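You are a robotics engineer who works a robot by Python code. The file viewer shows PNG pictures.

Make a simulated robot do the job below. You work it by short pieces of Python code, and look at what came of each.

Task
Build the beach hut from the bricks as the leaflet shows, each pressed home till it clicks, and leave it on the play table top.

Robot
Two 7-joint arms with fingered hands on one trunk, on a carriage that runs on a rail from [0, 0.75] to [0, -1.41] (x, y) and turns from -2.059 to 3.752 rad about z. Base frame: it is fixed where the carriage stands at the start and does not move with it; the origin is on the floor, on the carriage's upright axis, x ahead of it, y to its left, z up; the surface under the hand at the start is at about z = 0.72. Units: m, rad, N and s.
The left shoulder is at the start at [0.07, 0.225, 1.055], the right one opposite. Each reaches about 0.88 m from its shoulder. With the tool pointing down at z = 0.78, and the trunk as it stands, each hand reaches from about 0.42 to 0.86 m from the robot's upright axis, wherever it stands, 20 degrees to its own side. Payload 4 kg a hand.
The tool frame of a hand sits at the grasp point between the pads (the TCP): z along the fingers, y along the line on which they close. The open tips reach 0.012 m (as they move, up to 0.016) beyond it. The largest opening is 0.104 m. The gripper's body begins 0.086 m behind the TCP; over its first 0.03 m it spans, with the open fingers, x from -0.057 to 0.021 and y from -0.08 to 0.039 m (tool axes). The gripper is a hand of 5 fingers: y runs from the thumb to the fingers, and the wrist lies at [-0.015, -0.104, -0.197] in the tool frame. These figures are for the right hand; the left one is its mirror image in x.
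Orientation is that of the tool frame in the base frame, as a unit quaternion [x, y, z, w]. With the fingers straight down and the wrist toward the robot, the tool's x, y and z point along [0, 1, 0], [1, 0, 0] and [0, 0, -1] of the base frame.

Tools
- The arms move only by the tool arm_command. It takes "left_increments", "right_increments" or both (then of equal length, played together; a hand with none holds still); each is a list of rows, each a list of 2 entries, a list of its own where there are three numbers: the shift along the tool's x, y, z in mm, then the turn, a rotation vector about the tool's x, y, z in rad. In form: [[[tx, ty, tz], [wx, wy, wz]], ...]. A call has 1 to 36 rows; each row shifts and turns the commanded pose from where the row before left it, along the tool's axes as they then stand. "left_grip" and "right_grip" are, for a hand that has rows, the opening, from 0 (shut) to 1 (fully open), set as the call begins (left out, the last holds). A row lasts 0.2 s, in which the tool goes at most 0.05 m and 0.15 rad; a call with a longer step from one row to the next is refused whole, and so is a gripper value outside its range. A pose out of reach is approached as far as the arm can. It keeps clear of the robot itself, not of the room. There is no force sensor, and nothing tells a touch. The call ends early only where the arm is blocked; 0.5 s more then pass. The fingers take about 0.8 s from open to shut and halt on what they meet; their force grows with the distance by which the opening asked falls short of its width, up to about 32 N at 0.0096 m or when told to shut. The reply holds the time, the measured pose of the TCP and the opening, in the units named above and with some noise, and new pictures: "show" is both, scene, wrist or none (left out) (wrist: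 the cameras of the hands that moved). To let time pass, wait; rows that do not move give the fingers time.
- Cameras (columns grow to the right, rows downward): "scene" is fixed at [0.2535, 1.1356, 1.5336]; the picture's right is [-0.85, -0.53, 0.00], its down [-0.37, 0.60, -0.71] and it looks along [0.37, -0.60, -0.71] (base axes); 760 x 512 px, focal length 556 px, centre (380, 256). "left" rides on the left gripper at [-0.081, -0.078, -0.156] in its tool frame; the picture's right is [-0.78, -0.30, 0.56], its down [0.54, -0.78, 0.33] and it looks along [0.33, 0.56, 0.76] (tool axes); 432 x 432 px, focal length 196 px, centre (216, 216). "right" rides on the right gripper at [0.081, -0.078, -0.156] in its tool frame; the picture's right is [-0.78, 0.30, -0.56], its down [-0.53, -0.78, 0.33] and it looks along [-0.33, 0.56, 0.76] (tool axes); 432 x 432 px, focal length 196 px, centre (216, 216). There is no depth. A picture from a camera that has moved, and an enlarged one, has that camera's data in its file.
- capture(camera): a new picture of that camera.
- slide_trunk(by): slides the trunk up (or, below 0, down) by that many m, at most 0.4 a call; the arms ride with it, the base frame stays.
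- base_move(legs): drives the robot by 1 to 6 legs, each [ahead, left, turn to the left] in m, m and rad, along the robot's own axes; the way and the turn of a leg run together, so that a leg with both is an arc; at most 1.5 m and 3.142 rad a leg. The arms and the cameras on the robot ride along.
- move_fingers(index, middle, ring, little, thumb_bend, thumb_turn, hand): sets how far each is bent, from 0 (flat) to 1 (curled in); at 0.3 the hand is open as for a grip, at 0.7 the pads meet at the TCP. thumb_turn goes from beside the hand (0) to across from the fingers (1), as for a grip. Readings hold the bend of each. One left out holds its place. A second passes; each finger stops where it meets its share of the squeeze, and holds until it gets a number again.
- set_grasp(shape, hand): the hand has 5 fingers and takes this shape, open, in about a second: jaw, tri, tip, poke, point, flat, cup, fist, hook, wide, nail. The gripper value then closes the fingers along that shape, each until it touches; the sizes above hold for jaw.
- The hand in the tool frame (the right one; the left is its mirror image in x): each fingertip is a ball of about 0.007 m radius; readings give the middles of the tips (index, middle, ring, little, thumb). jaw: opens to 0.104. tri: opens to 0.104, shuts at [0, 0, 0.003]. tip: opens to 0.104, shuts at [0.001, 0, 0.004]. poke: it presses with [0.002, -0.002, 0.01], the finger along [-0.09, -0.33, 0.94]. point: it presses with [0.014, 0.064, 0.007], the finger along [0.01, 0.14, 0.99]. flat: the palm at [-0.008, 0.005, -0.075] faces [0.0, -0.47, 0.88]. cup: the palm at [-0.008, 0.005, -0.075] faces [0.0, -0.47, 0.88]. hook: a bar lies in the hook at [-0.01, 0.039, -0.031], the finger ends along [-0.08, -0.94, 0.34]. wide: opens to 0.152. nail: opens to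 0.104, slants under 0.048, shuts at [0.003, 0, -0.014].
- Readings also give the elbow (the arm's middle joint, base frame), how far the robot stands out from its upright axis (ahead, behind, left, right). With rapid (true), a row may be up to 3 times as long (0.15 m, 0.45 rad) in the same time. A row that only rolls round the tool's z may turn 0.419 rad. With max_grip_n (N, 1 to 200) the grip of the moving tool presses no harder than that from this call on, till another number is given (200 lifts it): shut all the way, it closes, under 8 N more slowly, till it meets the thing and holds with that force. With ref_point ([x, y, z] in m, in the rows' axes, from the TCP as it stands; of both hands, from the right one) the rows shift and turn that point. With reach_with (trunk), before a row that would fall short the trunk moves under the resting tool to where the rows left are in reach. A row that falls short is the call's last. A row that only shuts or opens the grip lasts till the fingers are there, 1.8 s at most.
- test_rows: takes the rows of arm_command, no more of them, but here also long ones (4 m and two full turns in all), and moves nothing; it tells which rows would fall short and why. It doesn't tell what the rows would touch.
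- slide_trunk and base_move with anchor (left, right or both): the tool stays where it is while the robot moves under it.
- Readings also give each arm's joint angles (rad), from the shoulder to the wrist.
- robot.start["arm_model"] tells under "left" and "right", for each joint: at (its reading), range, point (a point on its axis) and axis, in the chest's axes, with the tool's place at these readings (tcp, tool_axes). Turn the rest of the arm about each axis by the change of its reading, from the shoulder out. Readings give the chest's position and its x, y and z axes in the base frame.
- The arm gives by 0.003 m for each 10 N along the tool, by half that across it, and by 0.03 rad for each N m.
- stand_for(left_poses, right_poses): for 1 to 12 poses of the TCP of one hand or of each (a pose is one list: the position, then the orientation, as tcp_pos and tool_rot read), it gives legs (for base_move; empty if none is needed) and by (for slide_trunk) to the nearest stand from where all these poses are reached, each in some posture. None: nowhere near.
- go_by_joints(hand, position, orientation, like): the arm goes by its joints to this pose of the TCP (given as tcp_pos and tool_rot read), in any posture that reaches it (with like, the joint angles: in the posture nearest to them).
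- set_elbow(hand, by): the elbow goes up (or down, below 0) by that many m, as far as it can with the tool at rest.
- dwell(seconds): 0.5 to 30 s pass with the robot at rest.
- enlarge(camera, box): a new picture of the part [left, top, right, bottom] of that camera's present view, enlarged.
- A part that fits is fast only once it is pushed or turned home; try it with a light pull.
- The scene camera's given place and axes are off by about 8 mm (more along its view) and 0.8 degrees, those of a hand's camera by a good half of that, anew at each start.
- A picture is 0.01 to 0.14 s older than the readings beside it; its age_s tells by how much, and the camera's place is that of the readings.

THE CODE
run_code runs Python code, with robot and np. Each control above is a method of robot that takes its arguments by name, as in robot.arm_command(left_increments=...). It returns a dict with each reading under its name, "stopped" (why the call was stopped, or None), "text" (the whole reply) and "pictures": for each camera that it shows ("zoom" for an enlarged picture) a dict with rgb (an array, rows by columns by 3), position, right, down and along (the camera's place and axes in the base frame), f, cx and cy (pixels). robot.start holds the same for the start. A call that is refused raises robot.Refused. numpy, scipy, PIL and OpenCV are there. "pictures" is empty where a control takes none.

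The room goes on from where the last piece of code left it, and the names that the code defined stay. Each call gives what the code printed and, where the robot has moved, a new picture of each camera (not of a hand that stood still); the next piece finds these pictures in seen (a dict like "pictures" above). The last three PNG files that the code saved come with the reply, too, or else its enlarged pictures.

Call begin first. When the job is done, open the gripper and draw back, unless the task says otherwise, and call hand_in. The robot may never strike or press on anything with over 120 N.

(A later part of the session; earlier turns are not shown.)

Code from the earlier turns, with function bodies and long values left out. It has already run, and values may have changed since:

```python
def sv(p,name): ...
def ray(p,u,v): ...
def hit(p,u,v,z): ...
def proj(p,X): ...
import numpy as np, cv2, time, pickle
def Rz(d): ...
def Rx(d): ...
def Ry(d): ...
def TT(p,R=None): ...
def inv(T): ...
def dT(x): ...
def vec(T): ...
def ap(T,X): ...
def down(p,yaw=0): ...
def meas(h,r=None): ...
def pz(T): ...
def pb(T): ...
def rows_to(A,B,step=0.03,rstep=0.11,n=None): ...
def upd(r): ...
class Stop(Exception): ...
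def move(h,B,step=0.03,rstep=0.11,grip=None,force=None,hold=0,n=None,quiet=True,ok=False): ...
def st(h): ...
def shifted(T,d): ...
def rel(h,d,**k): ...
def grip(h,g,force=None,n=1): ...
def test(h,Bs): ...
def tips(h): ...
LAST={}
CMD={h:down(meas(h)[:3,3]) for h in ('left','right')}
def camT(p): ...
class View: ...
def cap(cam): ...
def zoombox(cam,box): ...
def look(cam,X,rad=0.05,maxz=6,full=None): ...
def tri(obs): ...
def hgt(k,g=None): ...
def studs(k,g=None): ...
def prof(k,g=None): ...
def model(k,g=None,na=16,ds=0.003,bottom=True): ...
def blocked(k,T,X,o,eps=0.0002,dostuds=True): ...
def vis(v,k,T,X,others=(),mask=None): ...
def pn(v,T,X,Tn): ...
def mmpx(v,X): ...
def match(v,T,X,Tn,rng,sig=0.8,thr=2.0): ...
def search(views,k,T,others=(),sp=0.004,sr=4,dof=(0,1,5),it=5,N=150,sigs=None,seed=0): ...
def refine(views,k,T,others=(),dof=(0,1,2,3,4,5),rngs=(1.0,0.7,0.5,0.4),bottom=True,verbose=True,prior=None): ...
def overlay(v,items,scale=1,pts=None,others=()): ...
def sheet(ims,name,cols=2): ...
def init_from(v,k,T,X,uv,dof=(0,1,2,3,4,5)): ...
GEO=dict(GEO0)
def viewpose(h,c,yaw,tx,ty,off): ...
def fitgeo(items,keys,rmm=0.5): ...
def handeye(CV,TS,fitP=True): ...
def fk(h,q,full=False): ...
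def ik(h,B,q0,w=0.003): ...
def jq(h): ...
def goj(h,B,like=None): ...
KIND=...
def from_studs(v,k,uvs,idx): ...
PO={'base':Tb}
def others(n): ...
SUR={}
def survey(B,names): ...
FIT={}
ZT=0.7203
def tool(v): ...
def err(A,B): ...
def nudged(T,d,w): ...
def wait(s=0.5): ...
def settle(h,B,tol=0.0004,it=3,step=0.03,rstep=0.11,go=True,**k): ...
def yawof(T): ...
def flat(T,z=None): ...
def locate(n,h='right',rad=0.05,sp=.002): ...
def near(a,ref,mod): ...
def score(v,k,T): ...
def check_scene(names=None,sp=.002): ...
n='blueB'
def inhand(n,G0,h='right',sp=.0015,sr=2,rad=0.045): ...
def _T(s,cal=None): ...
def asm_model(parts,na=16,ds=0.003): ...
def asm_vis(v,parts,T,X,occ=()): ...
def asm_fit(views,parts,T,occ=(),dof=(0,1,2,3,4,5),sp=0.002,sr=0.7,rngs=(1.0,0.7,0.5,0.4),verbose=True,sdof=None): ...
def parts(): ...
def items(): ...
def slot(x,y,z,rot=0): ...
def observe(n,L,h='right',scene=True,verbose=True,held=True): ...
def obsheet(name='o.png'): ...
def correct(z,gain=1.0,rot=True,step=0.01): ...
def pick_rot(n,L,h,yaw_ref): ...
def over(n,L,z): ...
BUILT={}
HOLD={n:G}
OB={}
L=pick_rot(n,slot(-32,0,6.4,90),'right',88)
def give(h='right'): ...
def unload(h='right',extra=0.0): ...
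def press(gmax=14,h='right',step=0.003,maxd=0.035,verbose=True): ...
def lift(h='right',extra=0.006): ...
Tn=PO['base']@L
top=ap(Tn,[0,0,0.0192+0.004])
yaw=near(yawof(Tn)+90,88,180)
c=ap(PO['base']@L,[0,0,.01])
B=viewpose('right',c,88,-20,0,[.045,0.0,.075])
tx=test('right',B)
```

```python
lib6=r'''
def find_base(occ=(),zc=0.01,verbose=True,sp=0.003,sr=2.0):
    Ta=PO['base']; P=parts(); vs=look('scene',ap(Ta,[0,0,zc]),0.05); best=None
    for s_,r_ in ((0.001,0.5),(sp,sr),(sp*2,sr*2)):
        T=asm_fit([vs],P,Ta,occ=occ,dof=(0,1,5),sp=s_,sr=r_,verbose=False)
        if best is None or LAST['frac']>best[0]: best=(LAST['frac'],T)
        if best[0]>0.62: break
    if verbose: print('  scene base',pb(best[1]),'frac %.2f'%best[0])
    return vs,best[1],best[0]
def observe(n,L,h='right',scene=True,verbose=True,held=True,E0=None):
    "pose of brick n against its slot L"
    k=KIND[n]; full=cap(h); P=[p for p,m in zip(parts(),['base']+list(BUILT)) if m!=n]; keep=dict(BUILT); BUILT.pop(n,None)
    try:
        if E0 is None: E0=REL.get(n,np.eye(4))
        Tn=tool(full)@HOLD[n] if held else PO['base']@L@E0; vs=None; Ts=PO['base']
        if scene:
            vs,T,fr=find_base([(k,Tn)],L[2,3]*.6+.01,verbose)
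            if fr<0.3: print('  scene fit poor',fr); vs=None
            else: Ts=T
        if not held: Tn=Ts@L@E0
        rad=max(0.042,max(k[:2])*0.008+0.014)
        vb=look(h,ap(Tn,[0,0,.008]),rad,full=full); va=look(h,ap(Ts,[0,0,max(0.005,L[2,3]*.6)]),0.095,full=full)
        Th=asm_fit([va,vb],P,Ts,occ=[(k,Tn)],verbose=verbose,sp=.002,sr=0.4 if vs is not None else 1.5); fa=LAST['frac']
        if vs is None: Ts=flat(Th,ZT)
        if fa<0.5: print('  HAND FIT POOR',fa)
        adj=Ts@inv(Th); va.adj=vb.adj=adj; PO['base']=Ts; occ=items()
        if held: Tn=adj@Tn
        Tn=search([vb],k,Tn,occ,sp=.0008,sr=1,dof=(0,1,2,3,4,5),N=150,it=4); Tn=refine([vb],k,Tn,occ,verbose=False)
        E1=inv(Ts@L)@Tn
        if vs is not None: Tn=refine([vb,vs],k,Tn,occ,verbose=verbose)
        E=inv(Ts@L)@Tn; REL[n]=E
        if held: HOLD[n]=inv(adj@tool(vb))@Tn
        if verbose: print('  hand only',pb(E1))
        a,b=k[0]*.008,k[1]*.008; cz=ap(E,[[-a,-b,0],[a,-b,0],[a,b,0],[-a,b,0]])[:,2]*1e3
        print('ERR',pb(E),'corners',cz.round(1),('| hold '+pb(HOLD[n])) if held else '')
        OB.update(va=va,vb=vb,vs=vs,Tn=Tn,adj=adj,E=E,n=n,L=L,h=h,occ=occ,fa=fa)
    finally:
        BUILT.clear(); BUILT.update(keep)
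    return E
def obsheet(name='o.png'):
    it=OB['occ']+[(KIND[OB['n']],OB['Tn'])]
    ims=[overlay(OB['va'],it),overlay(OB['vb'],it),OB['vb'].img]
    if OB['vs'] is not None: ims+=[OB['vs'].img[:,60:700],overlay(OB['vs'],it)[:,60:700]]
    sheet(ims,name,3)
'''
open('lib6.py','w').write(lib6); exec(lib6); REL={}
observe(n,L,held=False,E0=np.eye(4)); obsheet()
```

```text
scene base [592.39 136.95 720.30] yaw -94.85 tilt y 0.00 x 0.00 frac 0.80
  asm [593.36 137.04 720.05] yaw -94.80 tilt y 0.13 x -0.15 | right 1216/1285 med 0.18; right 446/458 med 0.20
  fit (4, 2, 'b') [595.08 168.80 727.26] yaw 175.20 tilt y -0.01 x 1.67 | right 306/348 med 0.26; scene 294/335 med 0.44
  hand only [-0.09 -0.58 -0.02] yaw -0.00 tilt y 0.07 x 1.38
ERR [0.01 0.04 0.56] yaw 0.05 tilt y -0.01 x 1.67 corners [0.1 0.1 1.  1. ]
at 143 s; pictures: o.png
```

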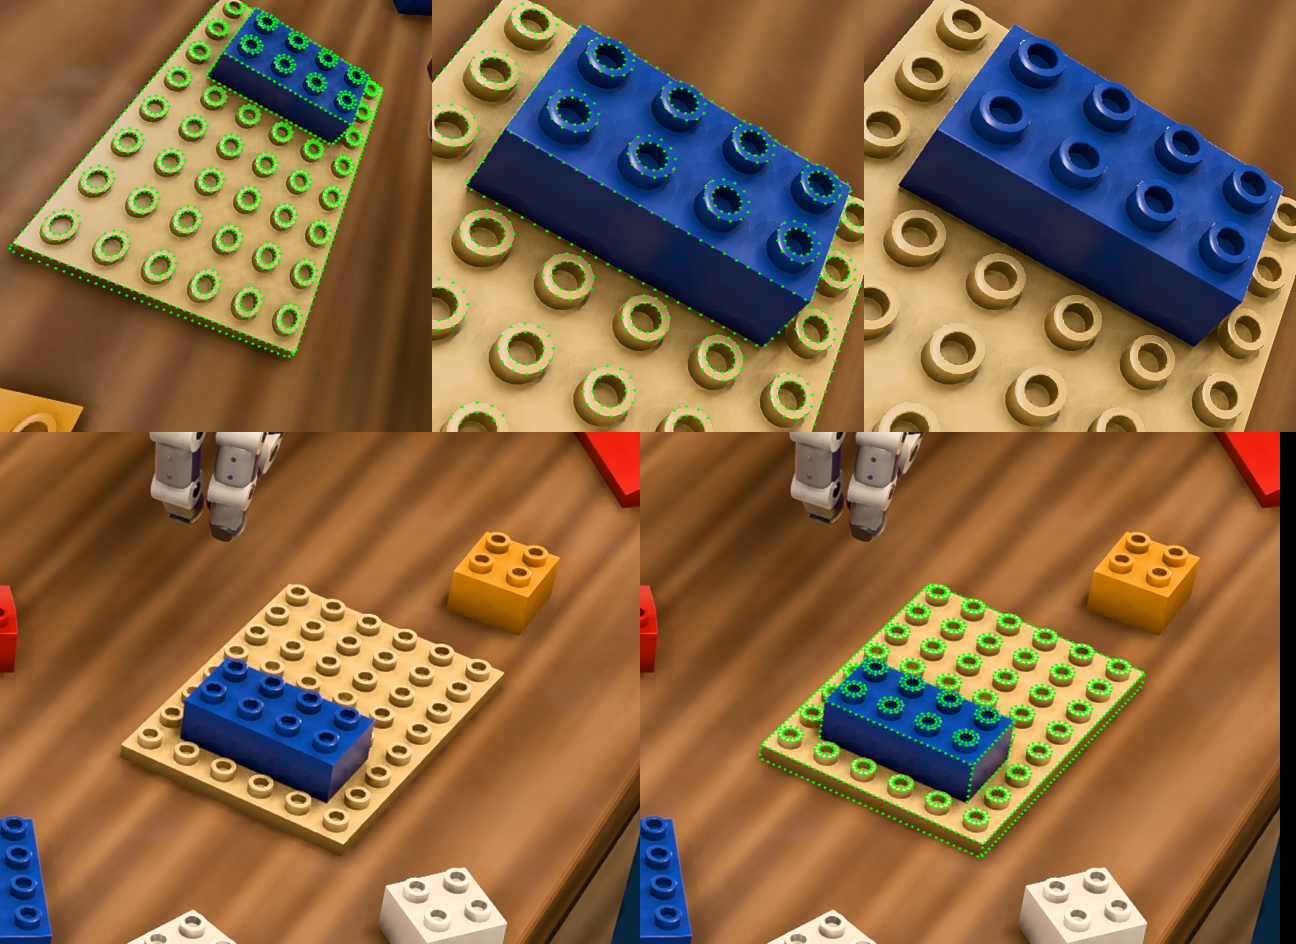

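```python
def press_at(x,y,z,yaw_off,gmax=14,h='right',clear=0.012,out=0.008):
    "two fingertips about the point (x,y,z) mm of the base plate's frame; hand yaw = plate's y axis + yaw_off"
    P=ap(PO['base'],np.array([x,y,z])*1e-3); yaw=yawof(PO['base'])+90+yaw_off
    t=tips(h)[:2].mean(0); B=down(P+[0,0,0.0075+0.003],yaw)@TT(-t)
    if CMD[h][2,3]<B[2,3]+clear-0.002: rel(h,[0,0,B[2,3]+clear-CMD[h][2,3]],step=0.01)
    move(h,shifted(B,[0,0,clear]),step=0.02,rstep=0.1); settle(h,B,step=0.006,it=2,tol=0.0006)
    press(gmax,h); lift(h,out)
press_at(-32+8,0,6.4+19.2+4,90,gmax=14,out=0.03)
wait(); observe(n,L,held=False); obsheet()
```

```text
press z/give: 761.4/-0.1 761.0/2.5 761.8/6.3 761.9/9.4 761.6/12.1 761.9/14.6
  scene base [592.87 133.91 720.30] yaw -94.21 tilt y 0.00 x 0.00 frac 0.79
  asm [593.63 134.63 721.07] yaw -94.15 tilt y 0.01 x -0.09 | right 1257/1410 med 0.13; right 465/575 med 0.21
  fit (4, 2, 'b') [595.14 165.70 726.89] yaw 175.80 tilt y -0.13 x -0.27 | right 223/338 med 0.32; scene 259/332 med 0.49
  hand only [-0.14 -0.03 -0.14] yaw -0.05 tilt y 0.10 x -0.28
ERR [0.08 0.12 0.19] yaw 0.01 tilt y -0.13 x -0.27 corners [0.2 0.3 0.2 0. ]
at 155 s; pictures: scene, right, o.png
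```

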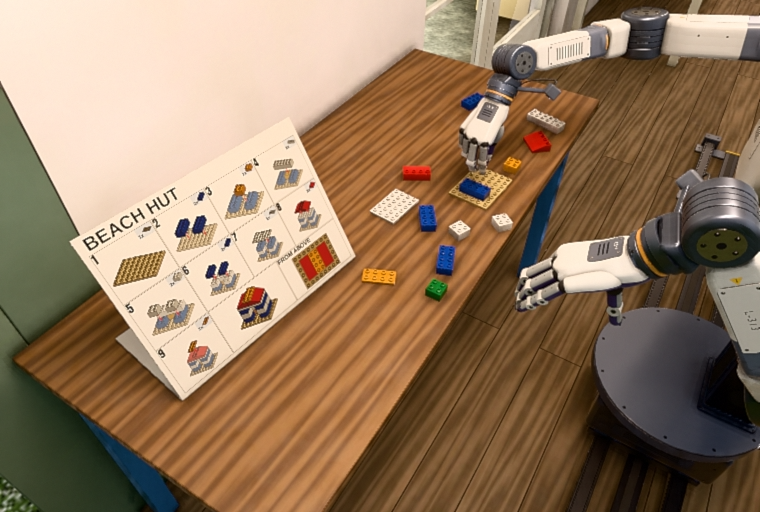

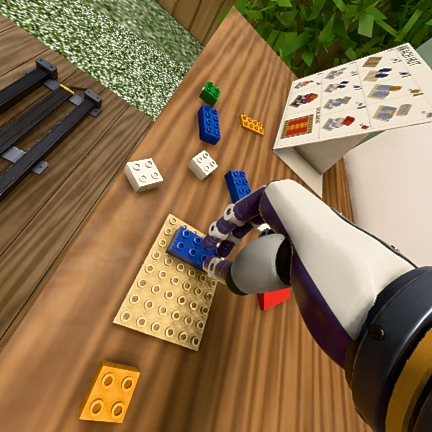

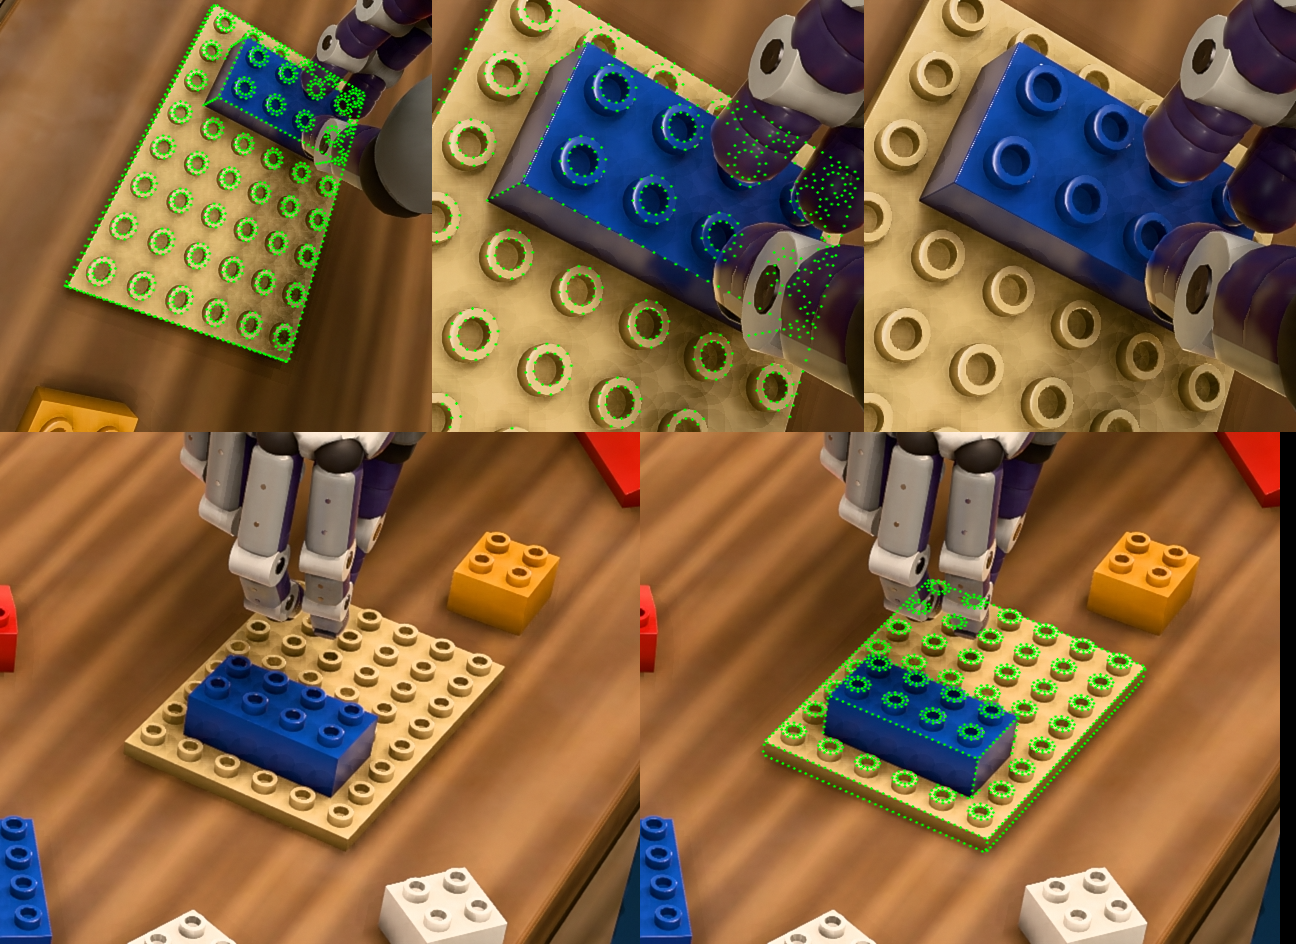

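```python
def inspect(n,L,yaw=88,tilt=-20,h='right',off=(.045,0.0,.075),verbose=True):
    c=ap(PO['base']@L,[0,0,.01]); B=viewpose(h,c,yaw,tilt,0,off)
    tx=test(h,B)
    if 'every row' not in tx: print(tx); return
    move(h,B,hold=1); wait(); return observe(n,L,h=h,held=False,E0=np.eye(4),verbose=verbose)
inspect(n,L)
press_at(-32-8,0,6.4+19.2+4,90,gmax=14,out=0.03)
inspect(n,L); obsheet()
g=fitgeo([(OB['vb'],KIND[n],OB['Tn'])]+[(v,KIND[m],T) for m in('blueA','blueB','blueC','w26') for v,T in zip(SUR[m],FIT[m])],['hs','ro','ri','gap','hb']); print(g,GEO)
```

```text
scene base [592.84 133.98 720.30] yaw -94.16 tilt y 0.00 x 0.00 frac 0.82
  asm [593.18 134.26 721.11] yaw -94.02 tilt y 0.17 x 0.03 | right 1201/1274 med 0.17; right 437/449 med 0.18
  fit (4, 2, 'b') [595.16 165.87 726.92] yaw 175.87 tilt y -0.02 x -0.43 | right 305/332 med 0.25; scene 285/341 med 0.47
  hand only [-0.14 -0.35 -0.17] yaw -0.08 tilt y 0.14 x -0.56
ERR [-0.00 0.03 0.22] yaw 0.03 tilt y -0.02 x -0.43 corners [0.3 0.3 0.1 0.1] 
  press z/give: 761.6/0.2 761.9/3.5 761.8/6.4 762.4/10.0 762.2/12.8 762.3/14.4
  scene base [593.38 130.74 720.30] yaw -94.13 tilt y 0.00 x 0.00 frac 0.82
  asm [593.44 130.52 720.33] yaw -94.06 tilt y 0.15 x -0.07 | right 1202/1272 med 0.18; right 419/429 med 0.16
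  fit (4, 2, 'b') [595.67 162.59 726.84] yaw 175.92 tilt y -0.04 x 0.25 | right 300/330 med 0.21; scene 282/327 med 0.45
  hand only [-0.13 -0.31 -0.29] yaw -0.08 tilt y 0.17 x 0.14
ERR [0.02 0.07 0.14] yaw 0.06 tilt y -0.04 x 0.25 corners [0.  0.1 0.2 0.2] 
{'hs': np.float64(0.004179758715872226), 'ro': np.float64(0.004602587617633223), 'ri': np.float64(0.002952621526522683), 'gap': np.float64(0.00016961264916904575), 'hb': np.float64(0.0186989248804485)} {'P': 0.016, 'hb': 0.0192, 'hp': 0.0064, 'hs': np.float64(0.0040247550239419574), 'ro': np.float64(0.0045752198743929905), 'ri': np.float64(0.002958429256797702), 'gap': np.float64(0.00018100828275429039), 'lip': 0.0064}
at 170 s; pictures: scene, right, o.png
```

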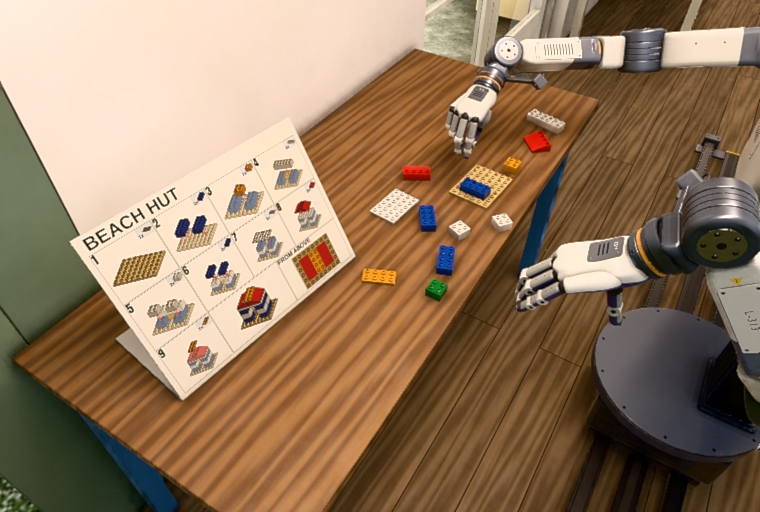

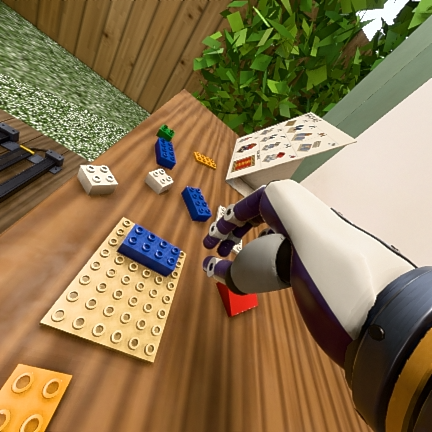

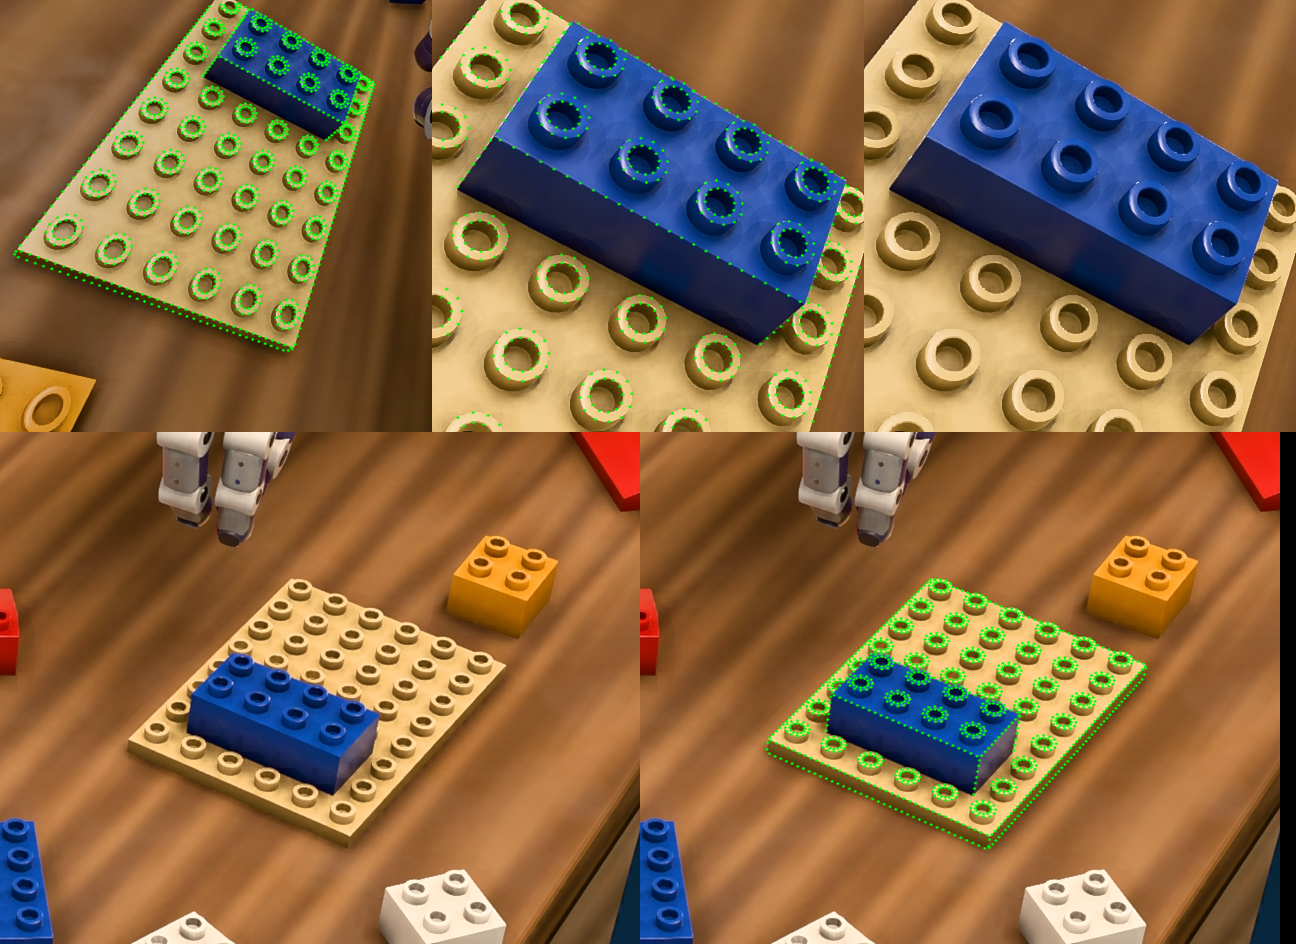

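```python
move('right',down([0.6,0.15,0.81],40))
press_at(-32,24,6.4+19.2+4,0,gmax=14,out=0.03)
inspect(n,L,verbose=False)
press_at(-32,0,6.4+19.2+3,90,gmax=18,out=0.03)
inspect(n,L); obsheet()
```

```text
press z/give: 761.2/-0.4 760.8/2.2 760.8/5.2 760.5/7.9 760.9/11.3 758.8/12.2 759.1/14.6
ERR [-0.01 0.07 0.11] yaw 0.03 tilt y -0.01 x 0.26 corners [0.  0.  0.2 0.2] 
  press z/give: 759.7/-1.6 759.4/1.1 759.3/4.0 759.4/7.1 759.0/9.7 757.8/11.5 758.1/14.8 757.5/17.2 757.5/18.3
  scene base [592.33 131.48 720.30] yaw -95.11 tilt y 0.00 x 0.00 frac 0.81
  asm [592.87 132.03 720.92] yaw -95.04 tilt y 0.23 x -0.13 | right 1204/1279 med 0.17; right 443/458 med 0.18
  fit (4, 2, 'b') [595.16 163.31 726.81] yaw 174.96 tilt y -0.05 x 0.22 | right 305/330 med 0.22; scene 289/327 med 0.44
  hand only [-0.03 -0.23 -0.19] yaw 0.08 tilt y -0.06 x 0.16
ERR [0.01 0.04 0.11] yaw 0.06 tilt y -0.05 x 0.22 corners [0.  0.1 0.2 0.1]
at 207 s; pictures: scene, right, o.png
```

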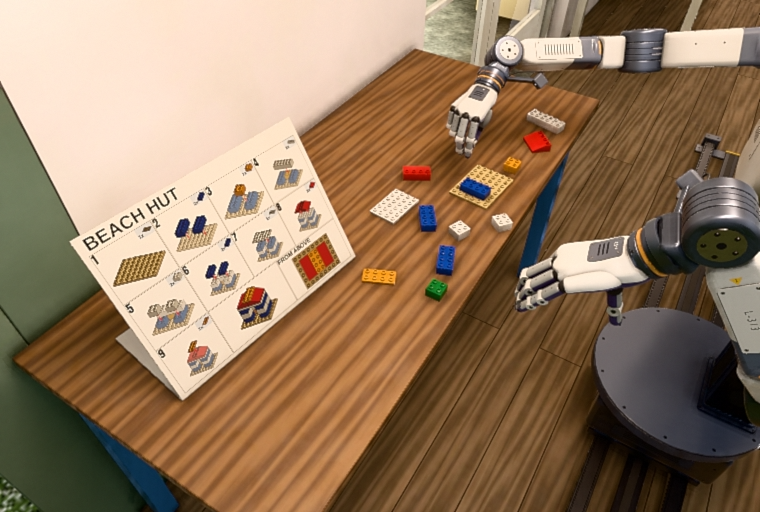

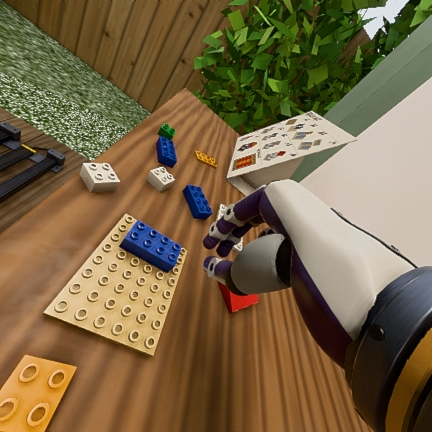

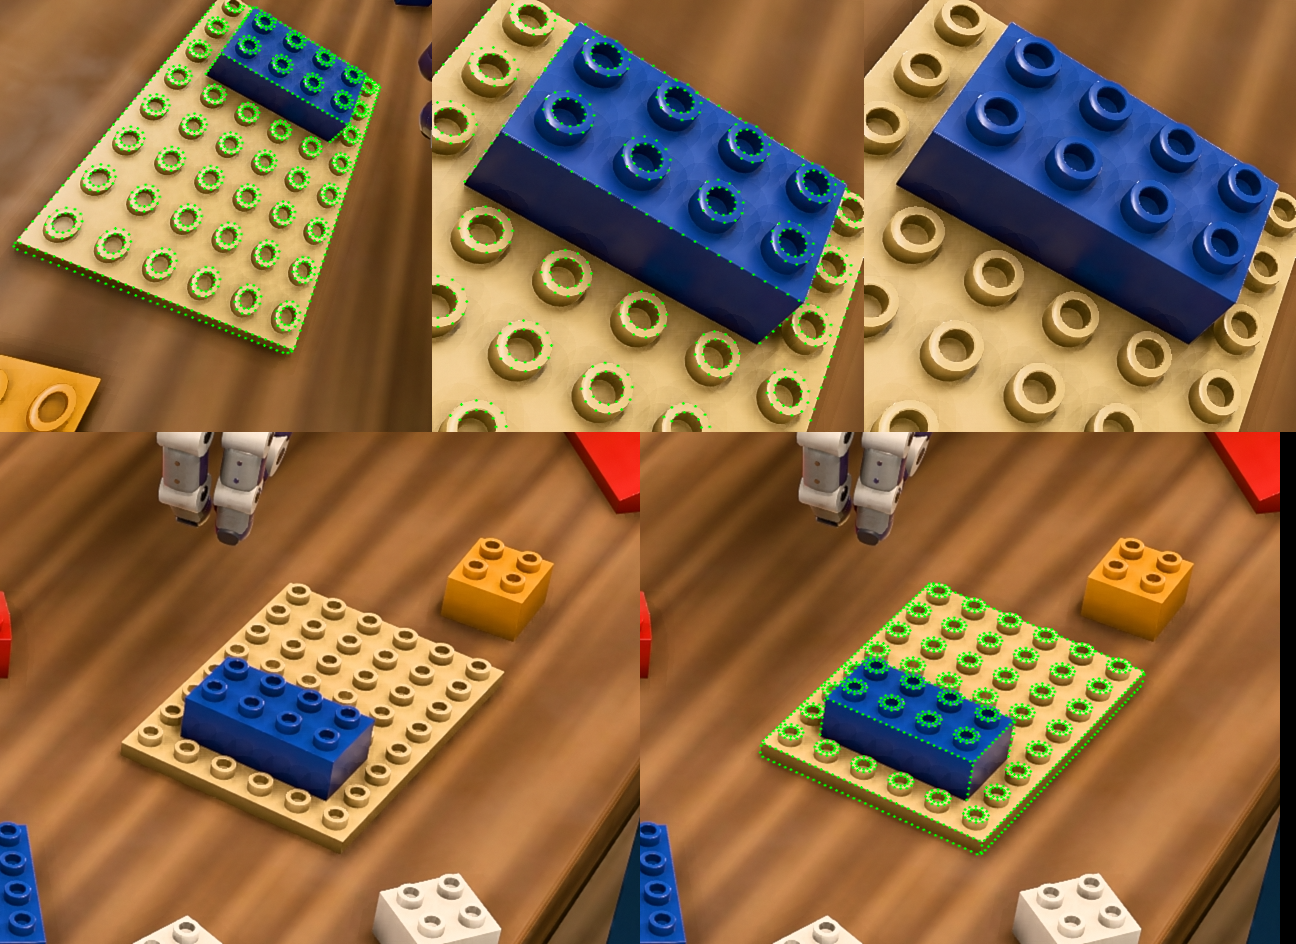

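```python
BUILT['blueB']=L
lib7=r'''
def locate(n,h='right',rad=0.05,sp=.002):
    k=KIND[n]; v=look(h,PO[n][:3,3]+[0,0,.01],max(rad,k[0]*.008+.012))
    T=search([v],k,PO[n],sp=sp,sr=1.5); T=asm_fit([v],[(k,np.eye(4))],T,dof=(0,1,5),sp=0,verbose=False); T=asm_fit([v],[(k,np.eye(4))],T,dof=(0,1,2,5),sp=0)
    return v,T
def hover(n,yaw,opening,h='right',off=(0,0,0),zc=0.86,hz=0.05,via=()):
    "hover over brick n; off is where the TCP is to be in the brick's frame"
    def tgt(T): 
        p=ap(T,off); return down([p[0],p[1],T[2,3]+hz],near(yawof(T),yaw,90))
    B=tgt(PO[n]); C=CMD[h]; up=shifted(C,[0,0,max(0,zc-C[2,3])]); W=[up]+list(via)+[shifted(B,[0,0,zc-B[2,3]]),B]
    tx=test(h,W)
    if 'every row' not in tx: raise Stop(tx)
    move(h,W[0],step=0.025); move(h,W[1:-1],grip=opening,step=0.035); move(h,W[-1],step=0.02,hold=1); wait()
    for i in range(2):
        v,T=locate(n,h)
        if LAST['frac']<0.55: sheet([overlay(v,[(KIND[n],T)])],'o.png'); raise Stop('brick not where expected')
        d,w=err(tool(v),tgt(T)); print('  in tool',pb(inv(tool(v))@T))
        if np.linalg.norm(d[:2])<0.001 and np.linalg.norm(w)<0.012 or i==1: break
        move(h,nudged(CMD[h],d,w),hold=1); wait()
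    PO[n]=flat(T,ZT); OB['pick']=(v,T,tgt(T)); return v,T
def take(n,depth,force=32,h='right',up=0.03):
    v,T,B=OB['pick']; B=B.copy(); B[2,3]=T[2,3]+depth; d,w=err(tool(v),B)
    move(h,nudged(CMD[h],d,w),step=0.012,hold=1); wait()
    v0,T0=locate(n,h); G0=inv(tool(v0))@T0; print('  before',pb(G0),'give %.1f'%give(h))
    if LAST['frac']<0.4 or abs(G0[2,3]-depth)>0.003: sheet([overlay(v0,[(KIND[n],T0)])],'o.png'); raise Stop('check')
    if abs(G0[2,3]-depth)>0.0007: rel(h,[0,0,-(G0[2,3]-depth)*0.8],hold=1); G0[2,3]=depth
    grip(h,0,force=force); wait()
    rel(h,[0,0,up],step=0.008,hold=1); wait(); st(h); print('  tips',(tips(h)[[0,1,4]].ravel()*1e3).round(1))
    v2,T2,G=inhand(n,G0,h,rad=max(.045,KIND[n][0]*.008+.012)); HOLD[n]=G
    vs=look('scene',T2[:3,3]+[0,0,.02],0.06)
    sheet([overlay(v2,[(KIND[n],T2)]),overlay(vs,[(KIND[n],T2)])],'o.png',3)
def carry(n,L,zc=0.84,h='right',z=0.02,via=(),fast=0.025):
    B=over(n,L,z); C=CMD[h]; zc=max(zc,B[2,3]+0.02)
    W=[shifted(C,[0,0,max(0,zc-C[2,3])])]+list(via)+[shifted(B,[0,0,zc-B[2,3]]),B]
    tx=test(h,W)
    if 'every row' not in tx: raise Stop(tx)
    move(h,W[:-1],step=fast,rstep=0.09); move(h,B,step=0.015,hold=1); wait(); st(h); print('  q',jq(h))
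    return observe(n,L,h)
def align(n,L,h='right',z=0.006,tol=0.0007,ytol=1.0,it=4):
    for i in range(it):
        correct(z+(0.003 if i==0 else 0),gain=1.0 if i==0 else 0.6); E=observe(n,L,h,verbose=False)
        if i>0 and np.linalg.norm(E[:2,3])<tol and abs(yawof(E))<ytol and abs(E[2,3]-z)<0.0015: return True
    return False
def engage(n,L,h='right'):
    correct(0.001,gain=0.5,step=0.002); E=observe(n,L,h,verbose=False); print('  give %.1f'%give(h))
    return np.linalg.norm(E[:2,3])<0.0005 and abs(yawof(E))<0.7 and E[2,3]<0.0041
'''
open('lib7.py','w').write(lib7); exec(lib7)
n='blueA'; hover(n,-17,0.54); take(n,0.018)
```

```text
asm [767.01 -191.83 720.27] yaw -107.03 tilt y 0.00 x 0.00 | right 349/367 med 0.27
  in tool [-0.08 -0.10 49.03] yaw 179.56 tilt y 0.08 x -179.87
  asm [765.83 -190.55 721.11] yaw -106.84 tilt y 0.00 x 0.00 | right 315/367 med 0.30
  before [0.02 -0.03 18.69] yaw 179.97 tilt y -0.29 x 179.94 give 0.2
right cmd [766.9 -191.4 769.3] yaw -16.56 tilt y -0.13 x -0.08 | meas [766.1 -191.0 769.1] yaw -16.99 tilt y -0.28 x -0.20 gap 0.0185 t 219.6
  tips [  7.1  16.3   3.5 -11.1  14.1   3.1   3.7 -22.6   3.4]
  fit (4, 2, 'b') [764.63 -190.37 751.21] yaw -116.13 tilt y -1.08 x -0.69 | right 247/367 med 0.32
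in tool [-0.34 -3.28 18.94] yaw -170.83 tilt y 0.87 x 179.10
at 220 s; pictures: scene, right, o.png
```

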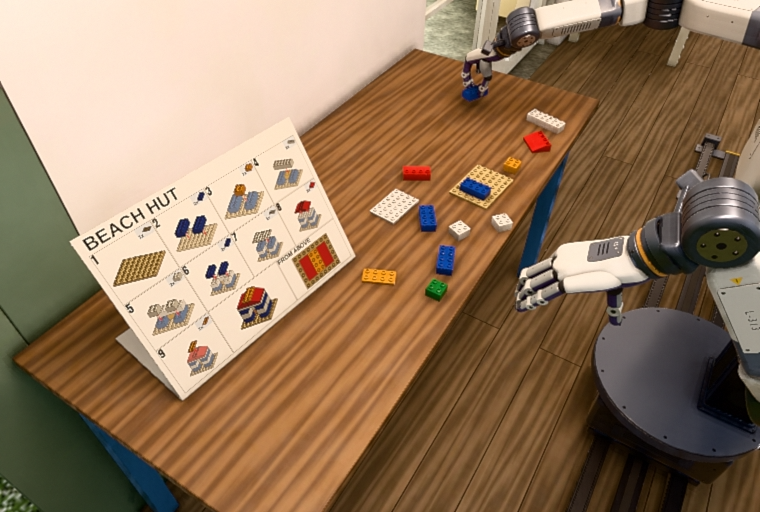

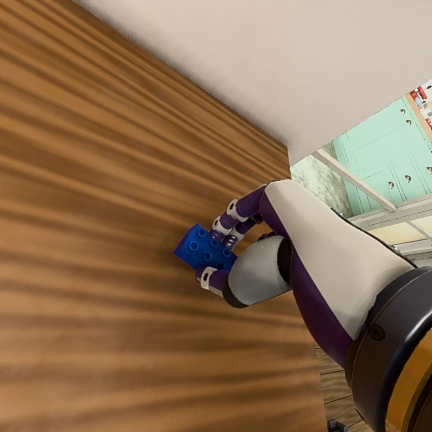

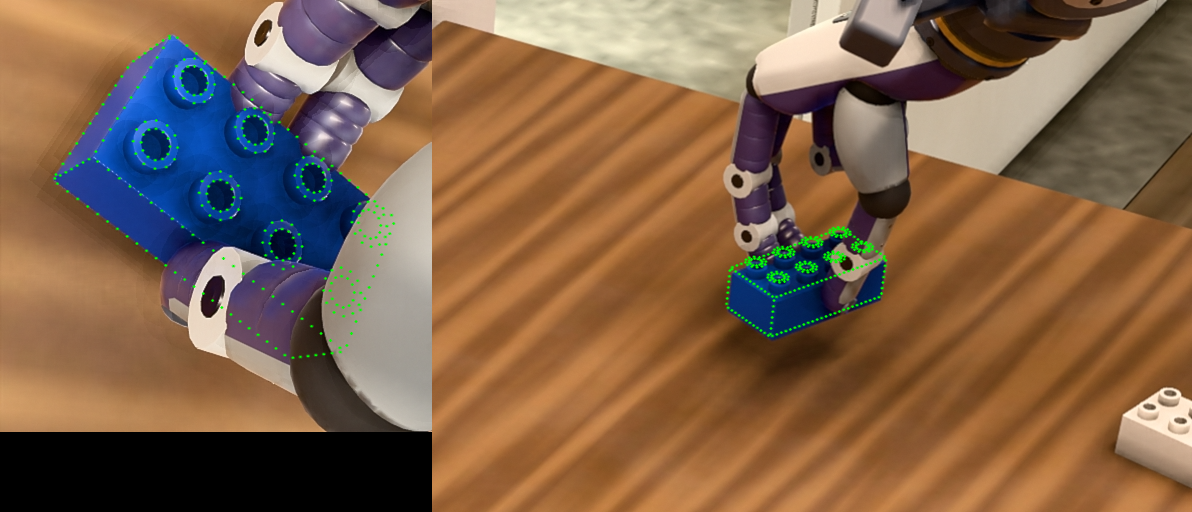

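```python
rel('right',[0,0,-0.0305],step=0.008,hold=1); wait()
v,T,G=inhand(n,HOLD[n]); print('give',give())
grip('right',0.54,force=16); wait()
PO[n]=flat(T,ZT)
rel('right',[0,0,0.031],step=0.012,hold=1); wait()
v,T=locate(n); PO[n]=flat(T,ZT)
hover(n,-20,0.54,zc=0.775); take(n,0.018,force=16)
```

```text
fit (4, 2, 'b') [763.65 -193.04 720.54] yaw -109.45 tilt y -0.29 x -1.37 | right 252/367 med 0.34
in tool [-1.55 -2.86 19.03] yaw -177.54 tilt y 0.06 x 178.37
give -0.169199313507451
  asm [763.82 -193.18 720.32] yaw -109.11 tilt y 0.00 x 0.00 | right 344/367 med 0.29
  asm [763.92 -192.77 721.24] yaw -109.13 tilt y 0.00 x 0.00 | right 352/367 med 0.27
  in tool [0.77 -0.30 49.60] yaw 179.72 tilt y 0.11 x -179.69
  asm [763.52 -192.63 720.38] yaw -109.02 tilt y 0.00 x 0.00 | right 352/367 med 0.30
  in tool [0.48 0.00 49.71] yaw 179.70 tilt y -0.18 x 179.90
  asm [763.71 -192.76 720.12] yaw -109.09 tilt y 0.00 x 0.00 | right 304/367 med 0.29
  before [-0.40 0.64 18.15] yaw -179.78 tilt y -0.20 x 179.79 give -1.7
right cmd [763.8 -191.9 769.0] yaw -18.53 tilt y -0.21 x 0.07 | meas [762.3 -192.2 767.9] yaw -18.80 tilt y -0.12 x -0.23 gap 0.0256 t 234.2
  tips [  7.1  18.6   4.   -9.5  19.2   4.   -0.1 -22.9   3.5]
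  fit (4, 2, 'b') [759.02 -191.99 752.63] yaw -107.85 tilt y -0.38 x -0.36 | right 254/367 med 0.36
in tool [-1.22 -3.02 17.67] yaw 178.99 tilt y 0.11 x 179.47
at 234 s; pictures: scene, right, o.png
```

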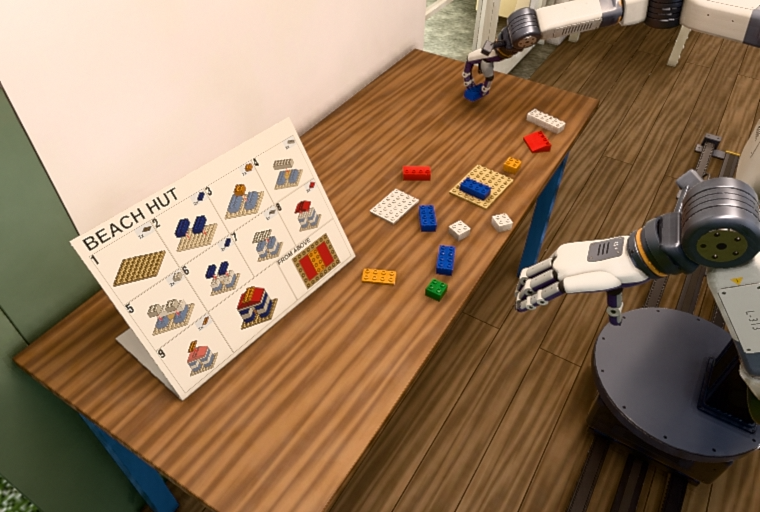

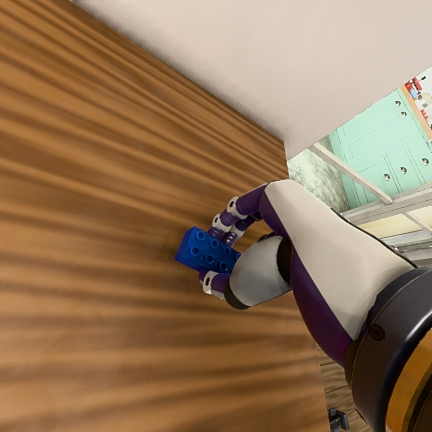

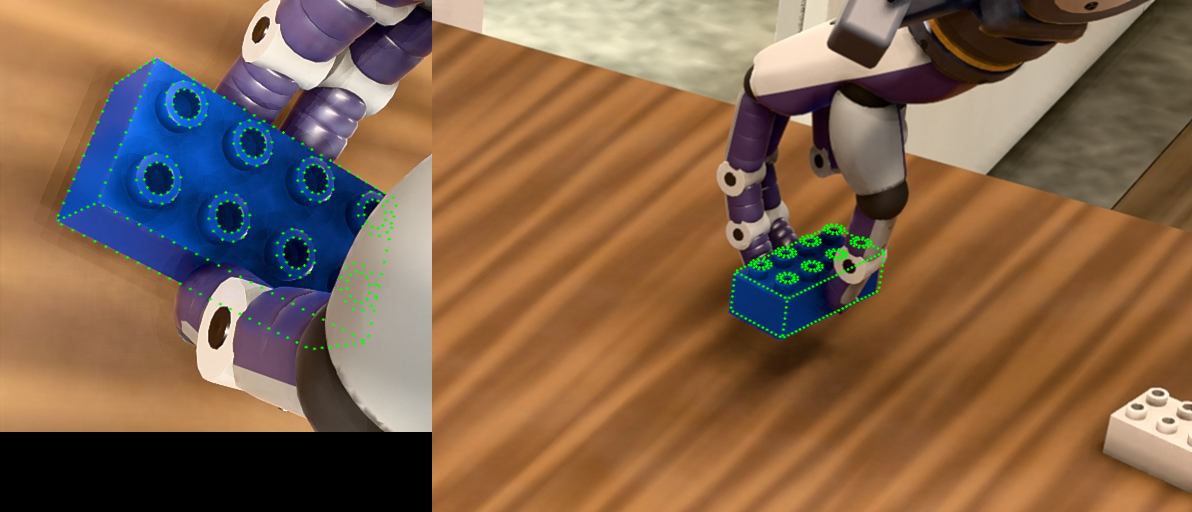

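```python
L=pick_rot(n,slot(32,0,6.4,90),'right',86)
carry(n,L,z=0.03); ok=align(n,L); print(ok); obsheet()
```

```text
right cmd [588.6 102.6 774.4] yaw 83.89 tilt y -0.52 x 0.12 | meas [588.3 103.0 774.2] yaw 83.81 tilt y -0.32 x 0.36 gap 0.0241 t 241.2
  q [ 1.386  0.162 -1.525  1.157  1.744 -0.948 -0.586]
  scene base [592.36 131.40 720.30] yaw -95.11 tilt y 0.00 x 0.00 frac 0.85
  asm [593.15 130.39 721.94] yaw -95.06 tilt y 0.16 x 0.09 | right 881/1221 med 0.26; right 422/655 med 0.34
  fit (4, 2, 'b') [588.98 100.66 755.77] yaw -4.56 tilt y -0.49 x -0.26 | right 250/367 med 0.30; scene 203/357 med 0.64
  hand only [-0.35 1.35 28.59] yaw 0.52 tilt y -0.60 x -0.16
ERR [-0.63 1.08 29.07] yaw 0.55 tilt y -0.49 x -0.26 corners [28.9 29.4 29.3 28.7] | hold [-1.17 -3.10 17.63] yaw 178.27 tilt y 0.80 x 179.75
ERR [0.33 0.01 9.42] yaw -0.01 tilt y -0.29 x 0.24 corners [9.2 9.5 9.7 9.3] | hold [-1.23 -2.98 17.78] yaw 178.29 tilt y 0.78 x 179.88
ERR [0.05 -0.01 5.85] yaw 0.02 tilt y 0.12 x -0.01 corners [5.9 5.8 5.8 5.9] | hold [-1.22 -2.93 17.83] yaw 178.27 tilt y 0.73 x 179.94
True
at 244 s; pictures: scene, right, o.png
```

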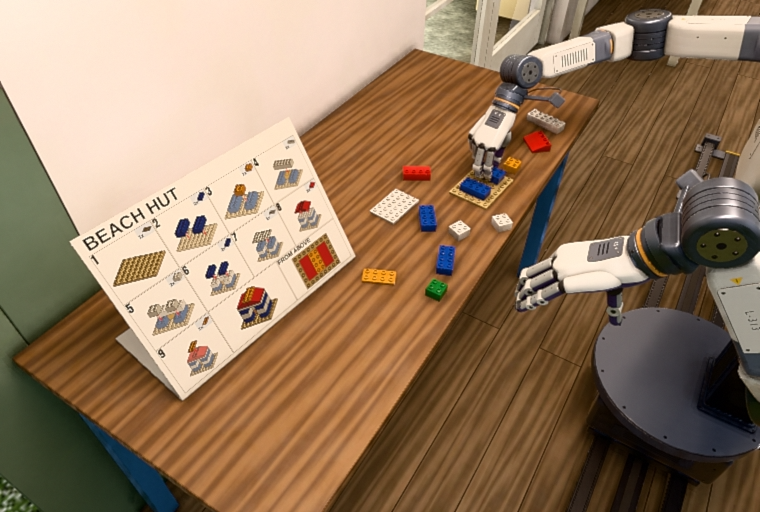

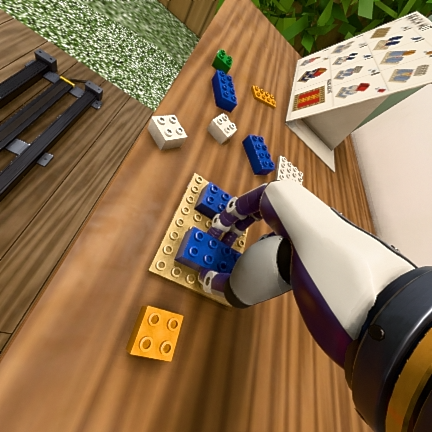

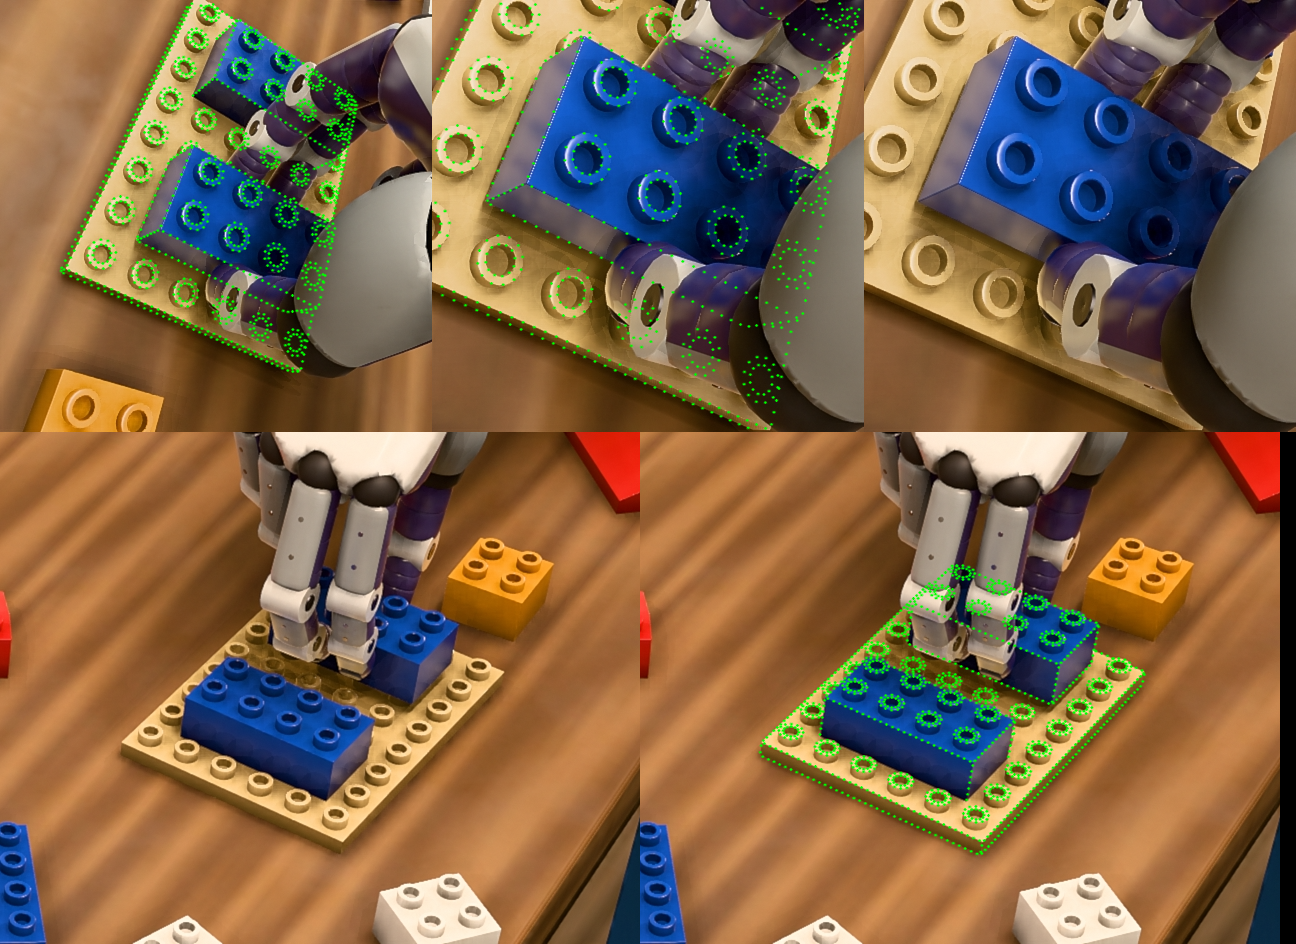

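```python
def push_held(n,L,gmax=17,h='right',first=8,step=0.002,zdone=0.0004):
    press(first,h)
    while True:
        wait(); E=observe(n,L,h,verbose=False); print('   give %.1f'%give(h))
        if E[2,3]<zdone or give(h)>gmax: break
        if np.linalg.norm(E[:2,3])>0.0008 or abs(yawof(E))>1.2: unload(h); raise Stop('off the studs')
        if OB.get('pushes',0)>12: break
        OB['pushes']=OB.get('pushes',0)+1
        rel(h,[0,0,-step],step=0.0015,hold=1)
    OB['pushes']=0
    return E
ok=engage(n,L); print(ok)
if ok:
    grip('right',0,force=26); push_held(n,L,first=10)
obsheet()
```

```text
ERR [0.08 0.03 3.55] yaw -0.11 tilt y -0.10 x -0.01 corners [3.5 3.6 3.6 3.5] | hold [-1.21 -3.01 17.45] yaw 178.36 tilt y 0.90 x 179.85
  give 0.7
True
  press z/give: 746.6/3.5 746.6/6.5 746.1/9.0 745.9/10.1
ERR [0.06 -0.02 3.05] yaw -0.14 tilt y -0.18 x -0.17 corners [3.  3.2 3.1 2.9] | hold [-0.48 -3.85 16.62] yaw 178.13 tilt y 0.63 x 179.34
   give 10.1
ERR [0.08 -0.08 2.96] yaw -0.13 tilt y -0.26 x -0.25 corners [2.9 3.2 3.  2.7] | hold [-0.51 -3.94 16.53] yaw 178.11 tilt y 0.66 x 179.22
   give 11.9
ERR [0.07 -0.02 2.75] yaw -0.10 tilt y -0.32 x -0.49 corners [2.7 3.1 2.8 2.4] | hold [-0.51 -4.09 16.14] yaw 178.08 tilt y 0.67 x 178.91
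   give 14.2
ERR [0.14 -0.11 0.14] yaw -0.12 tilt y -0.24 x -0.69 corners [ 0.2  0.5  0.1 -0.2] | hold [-0.51 -4.22 16.12] yaw 178.08 tilt y 0.62 x 178.77
   give 13.9
at 253 s; pictures: scene, right, o.png
```

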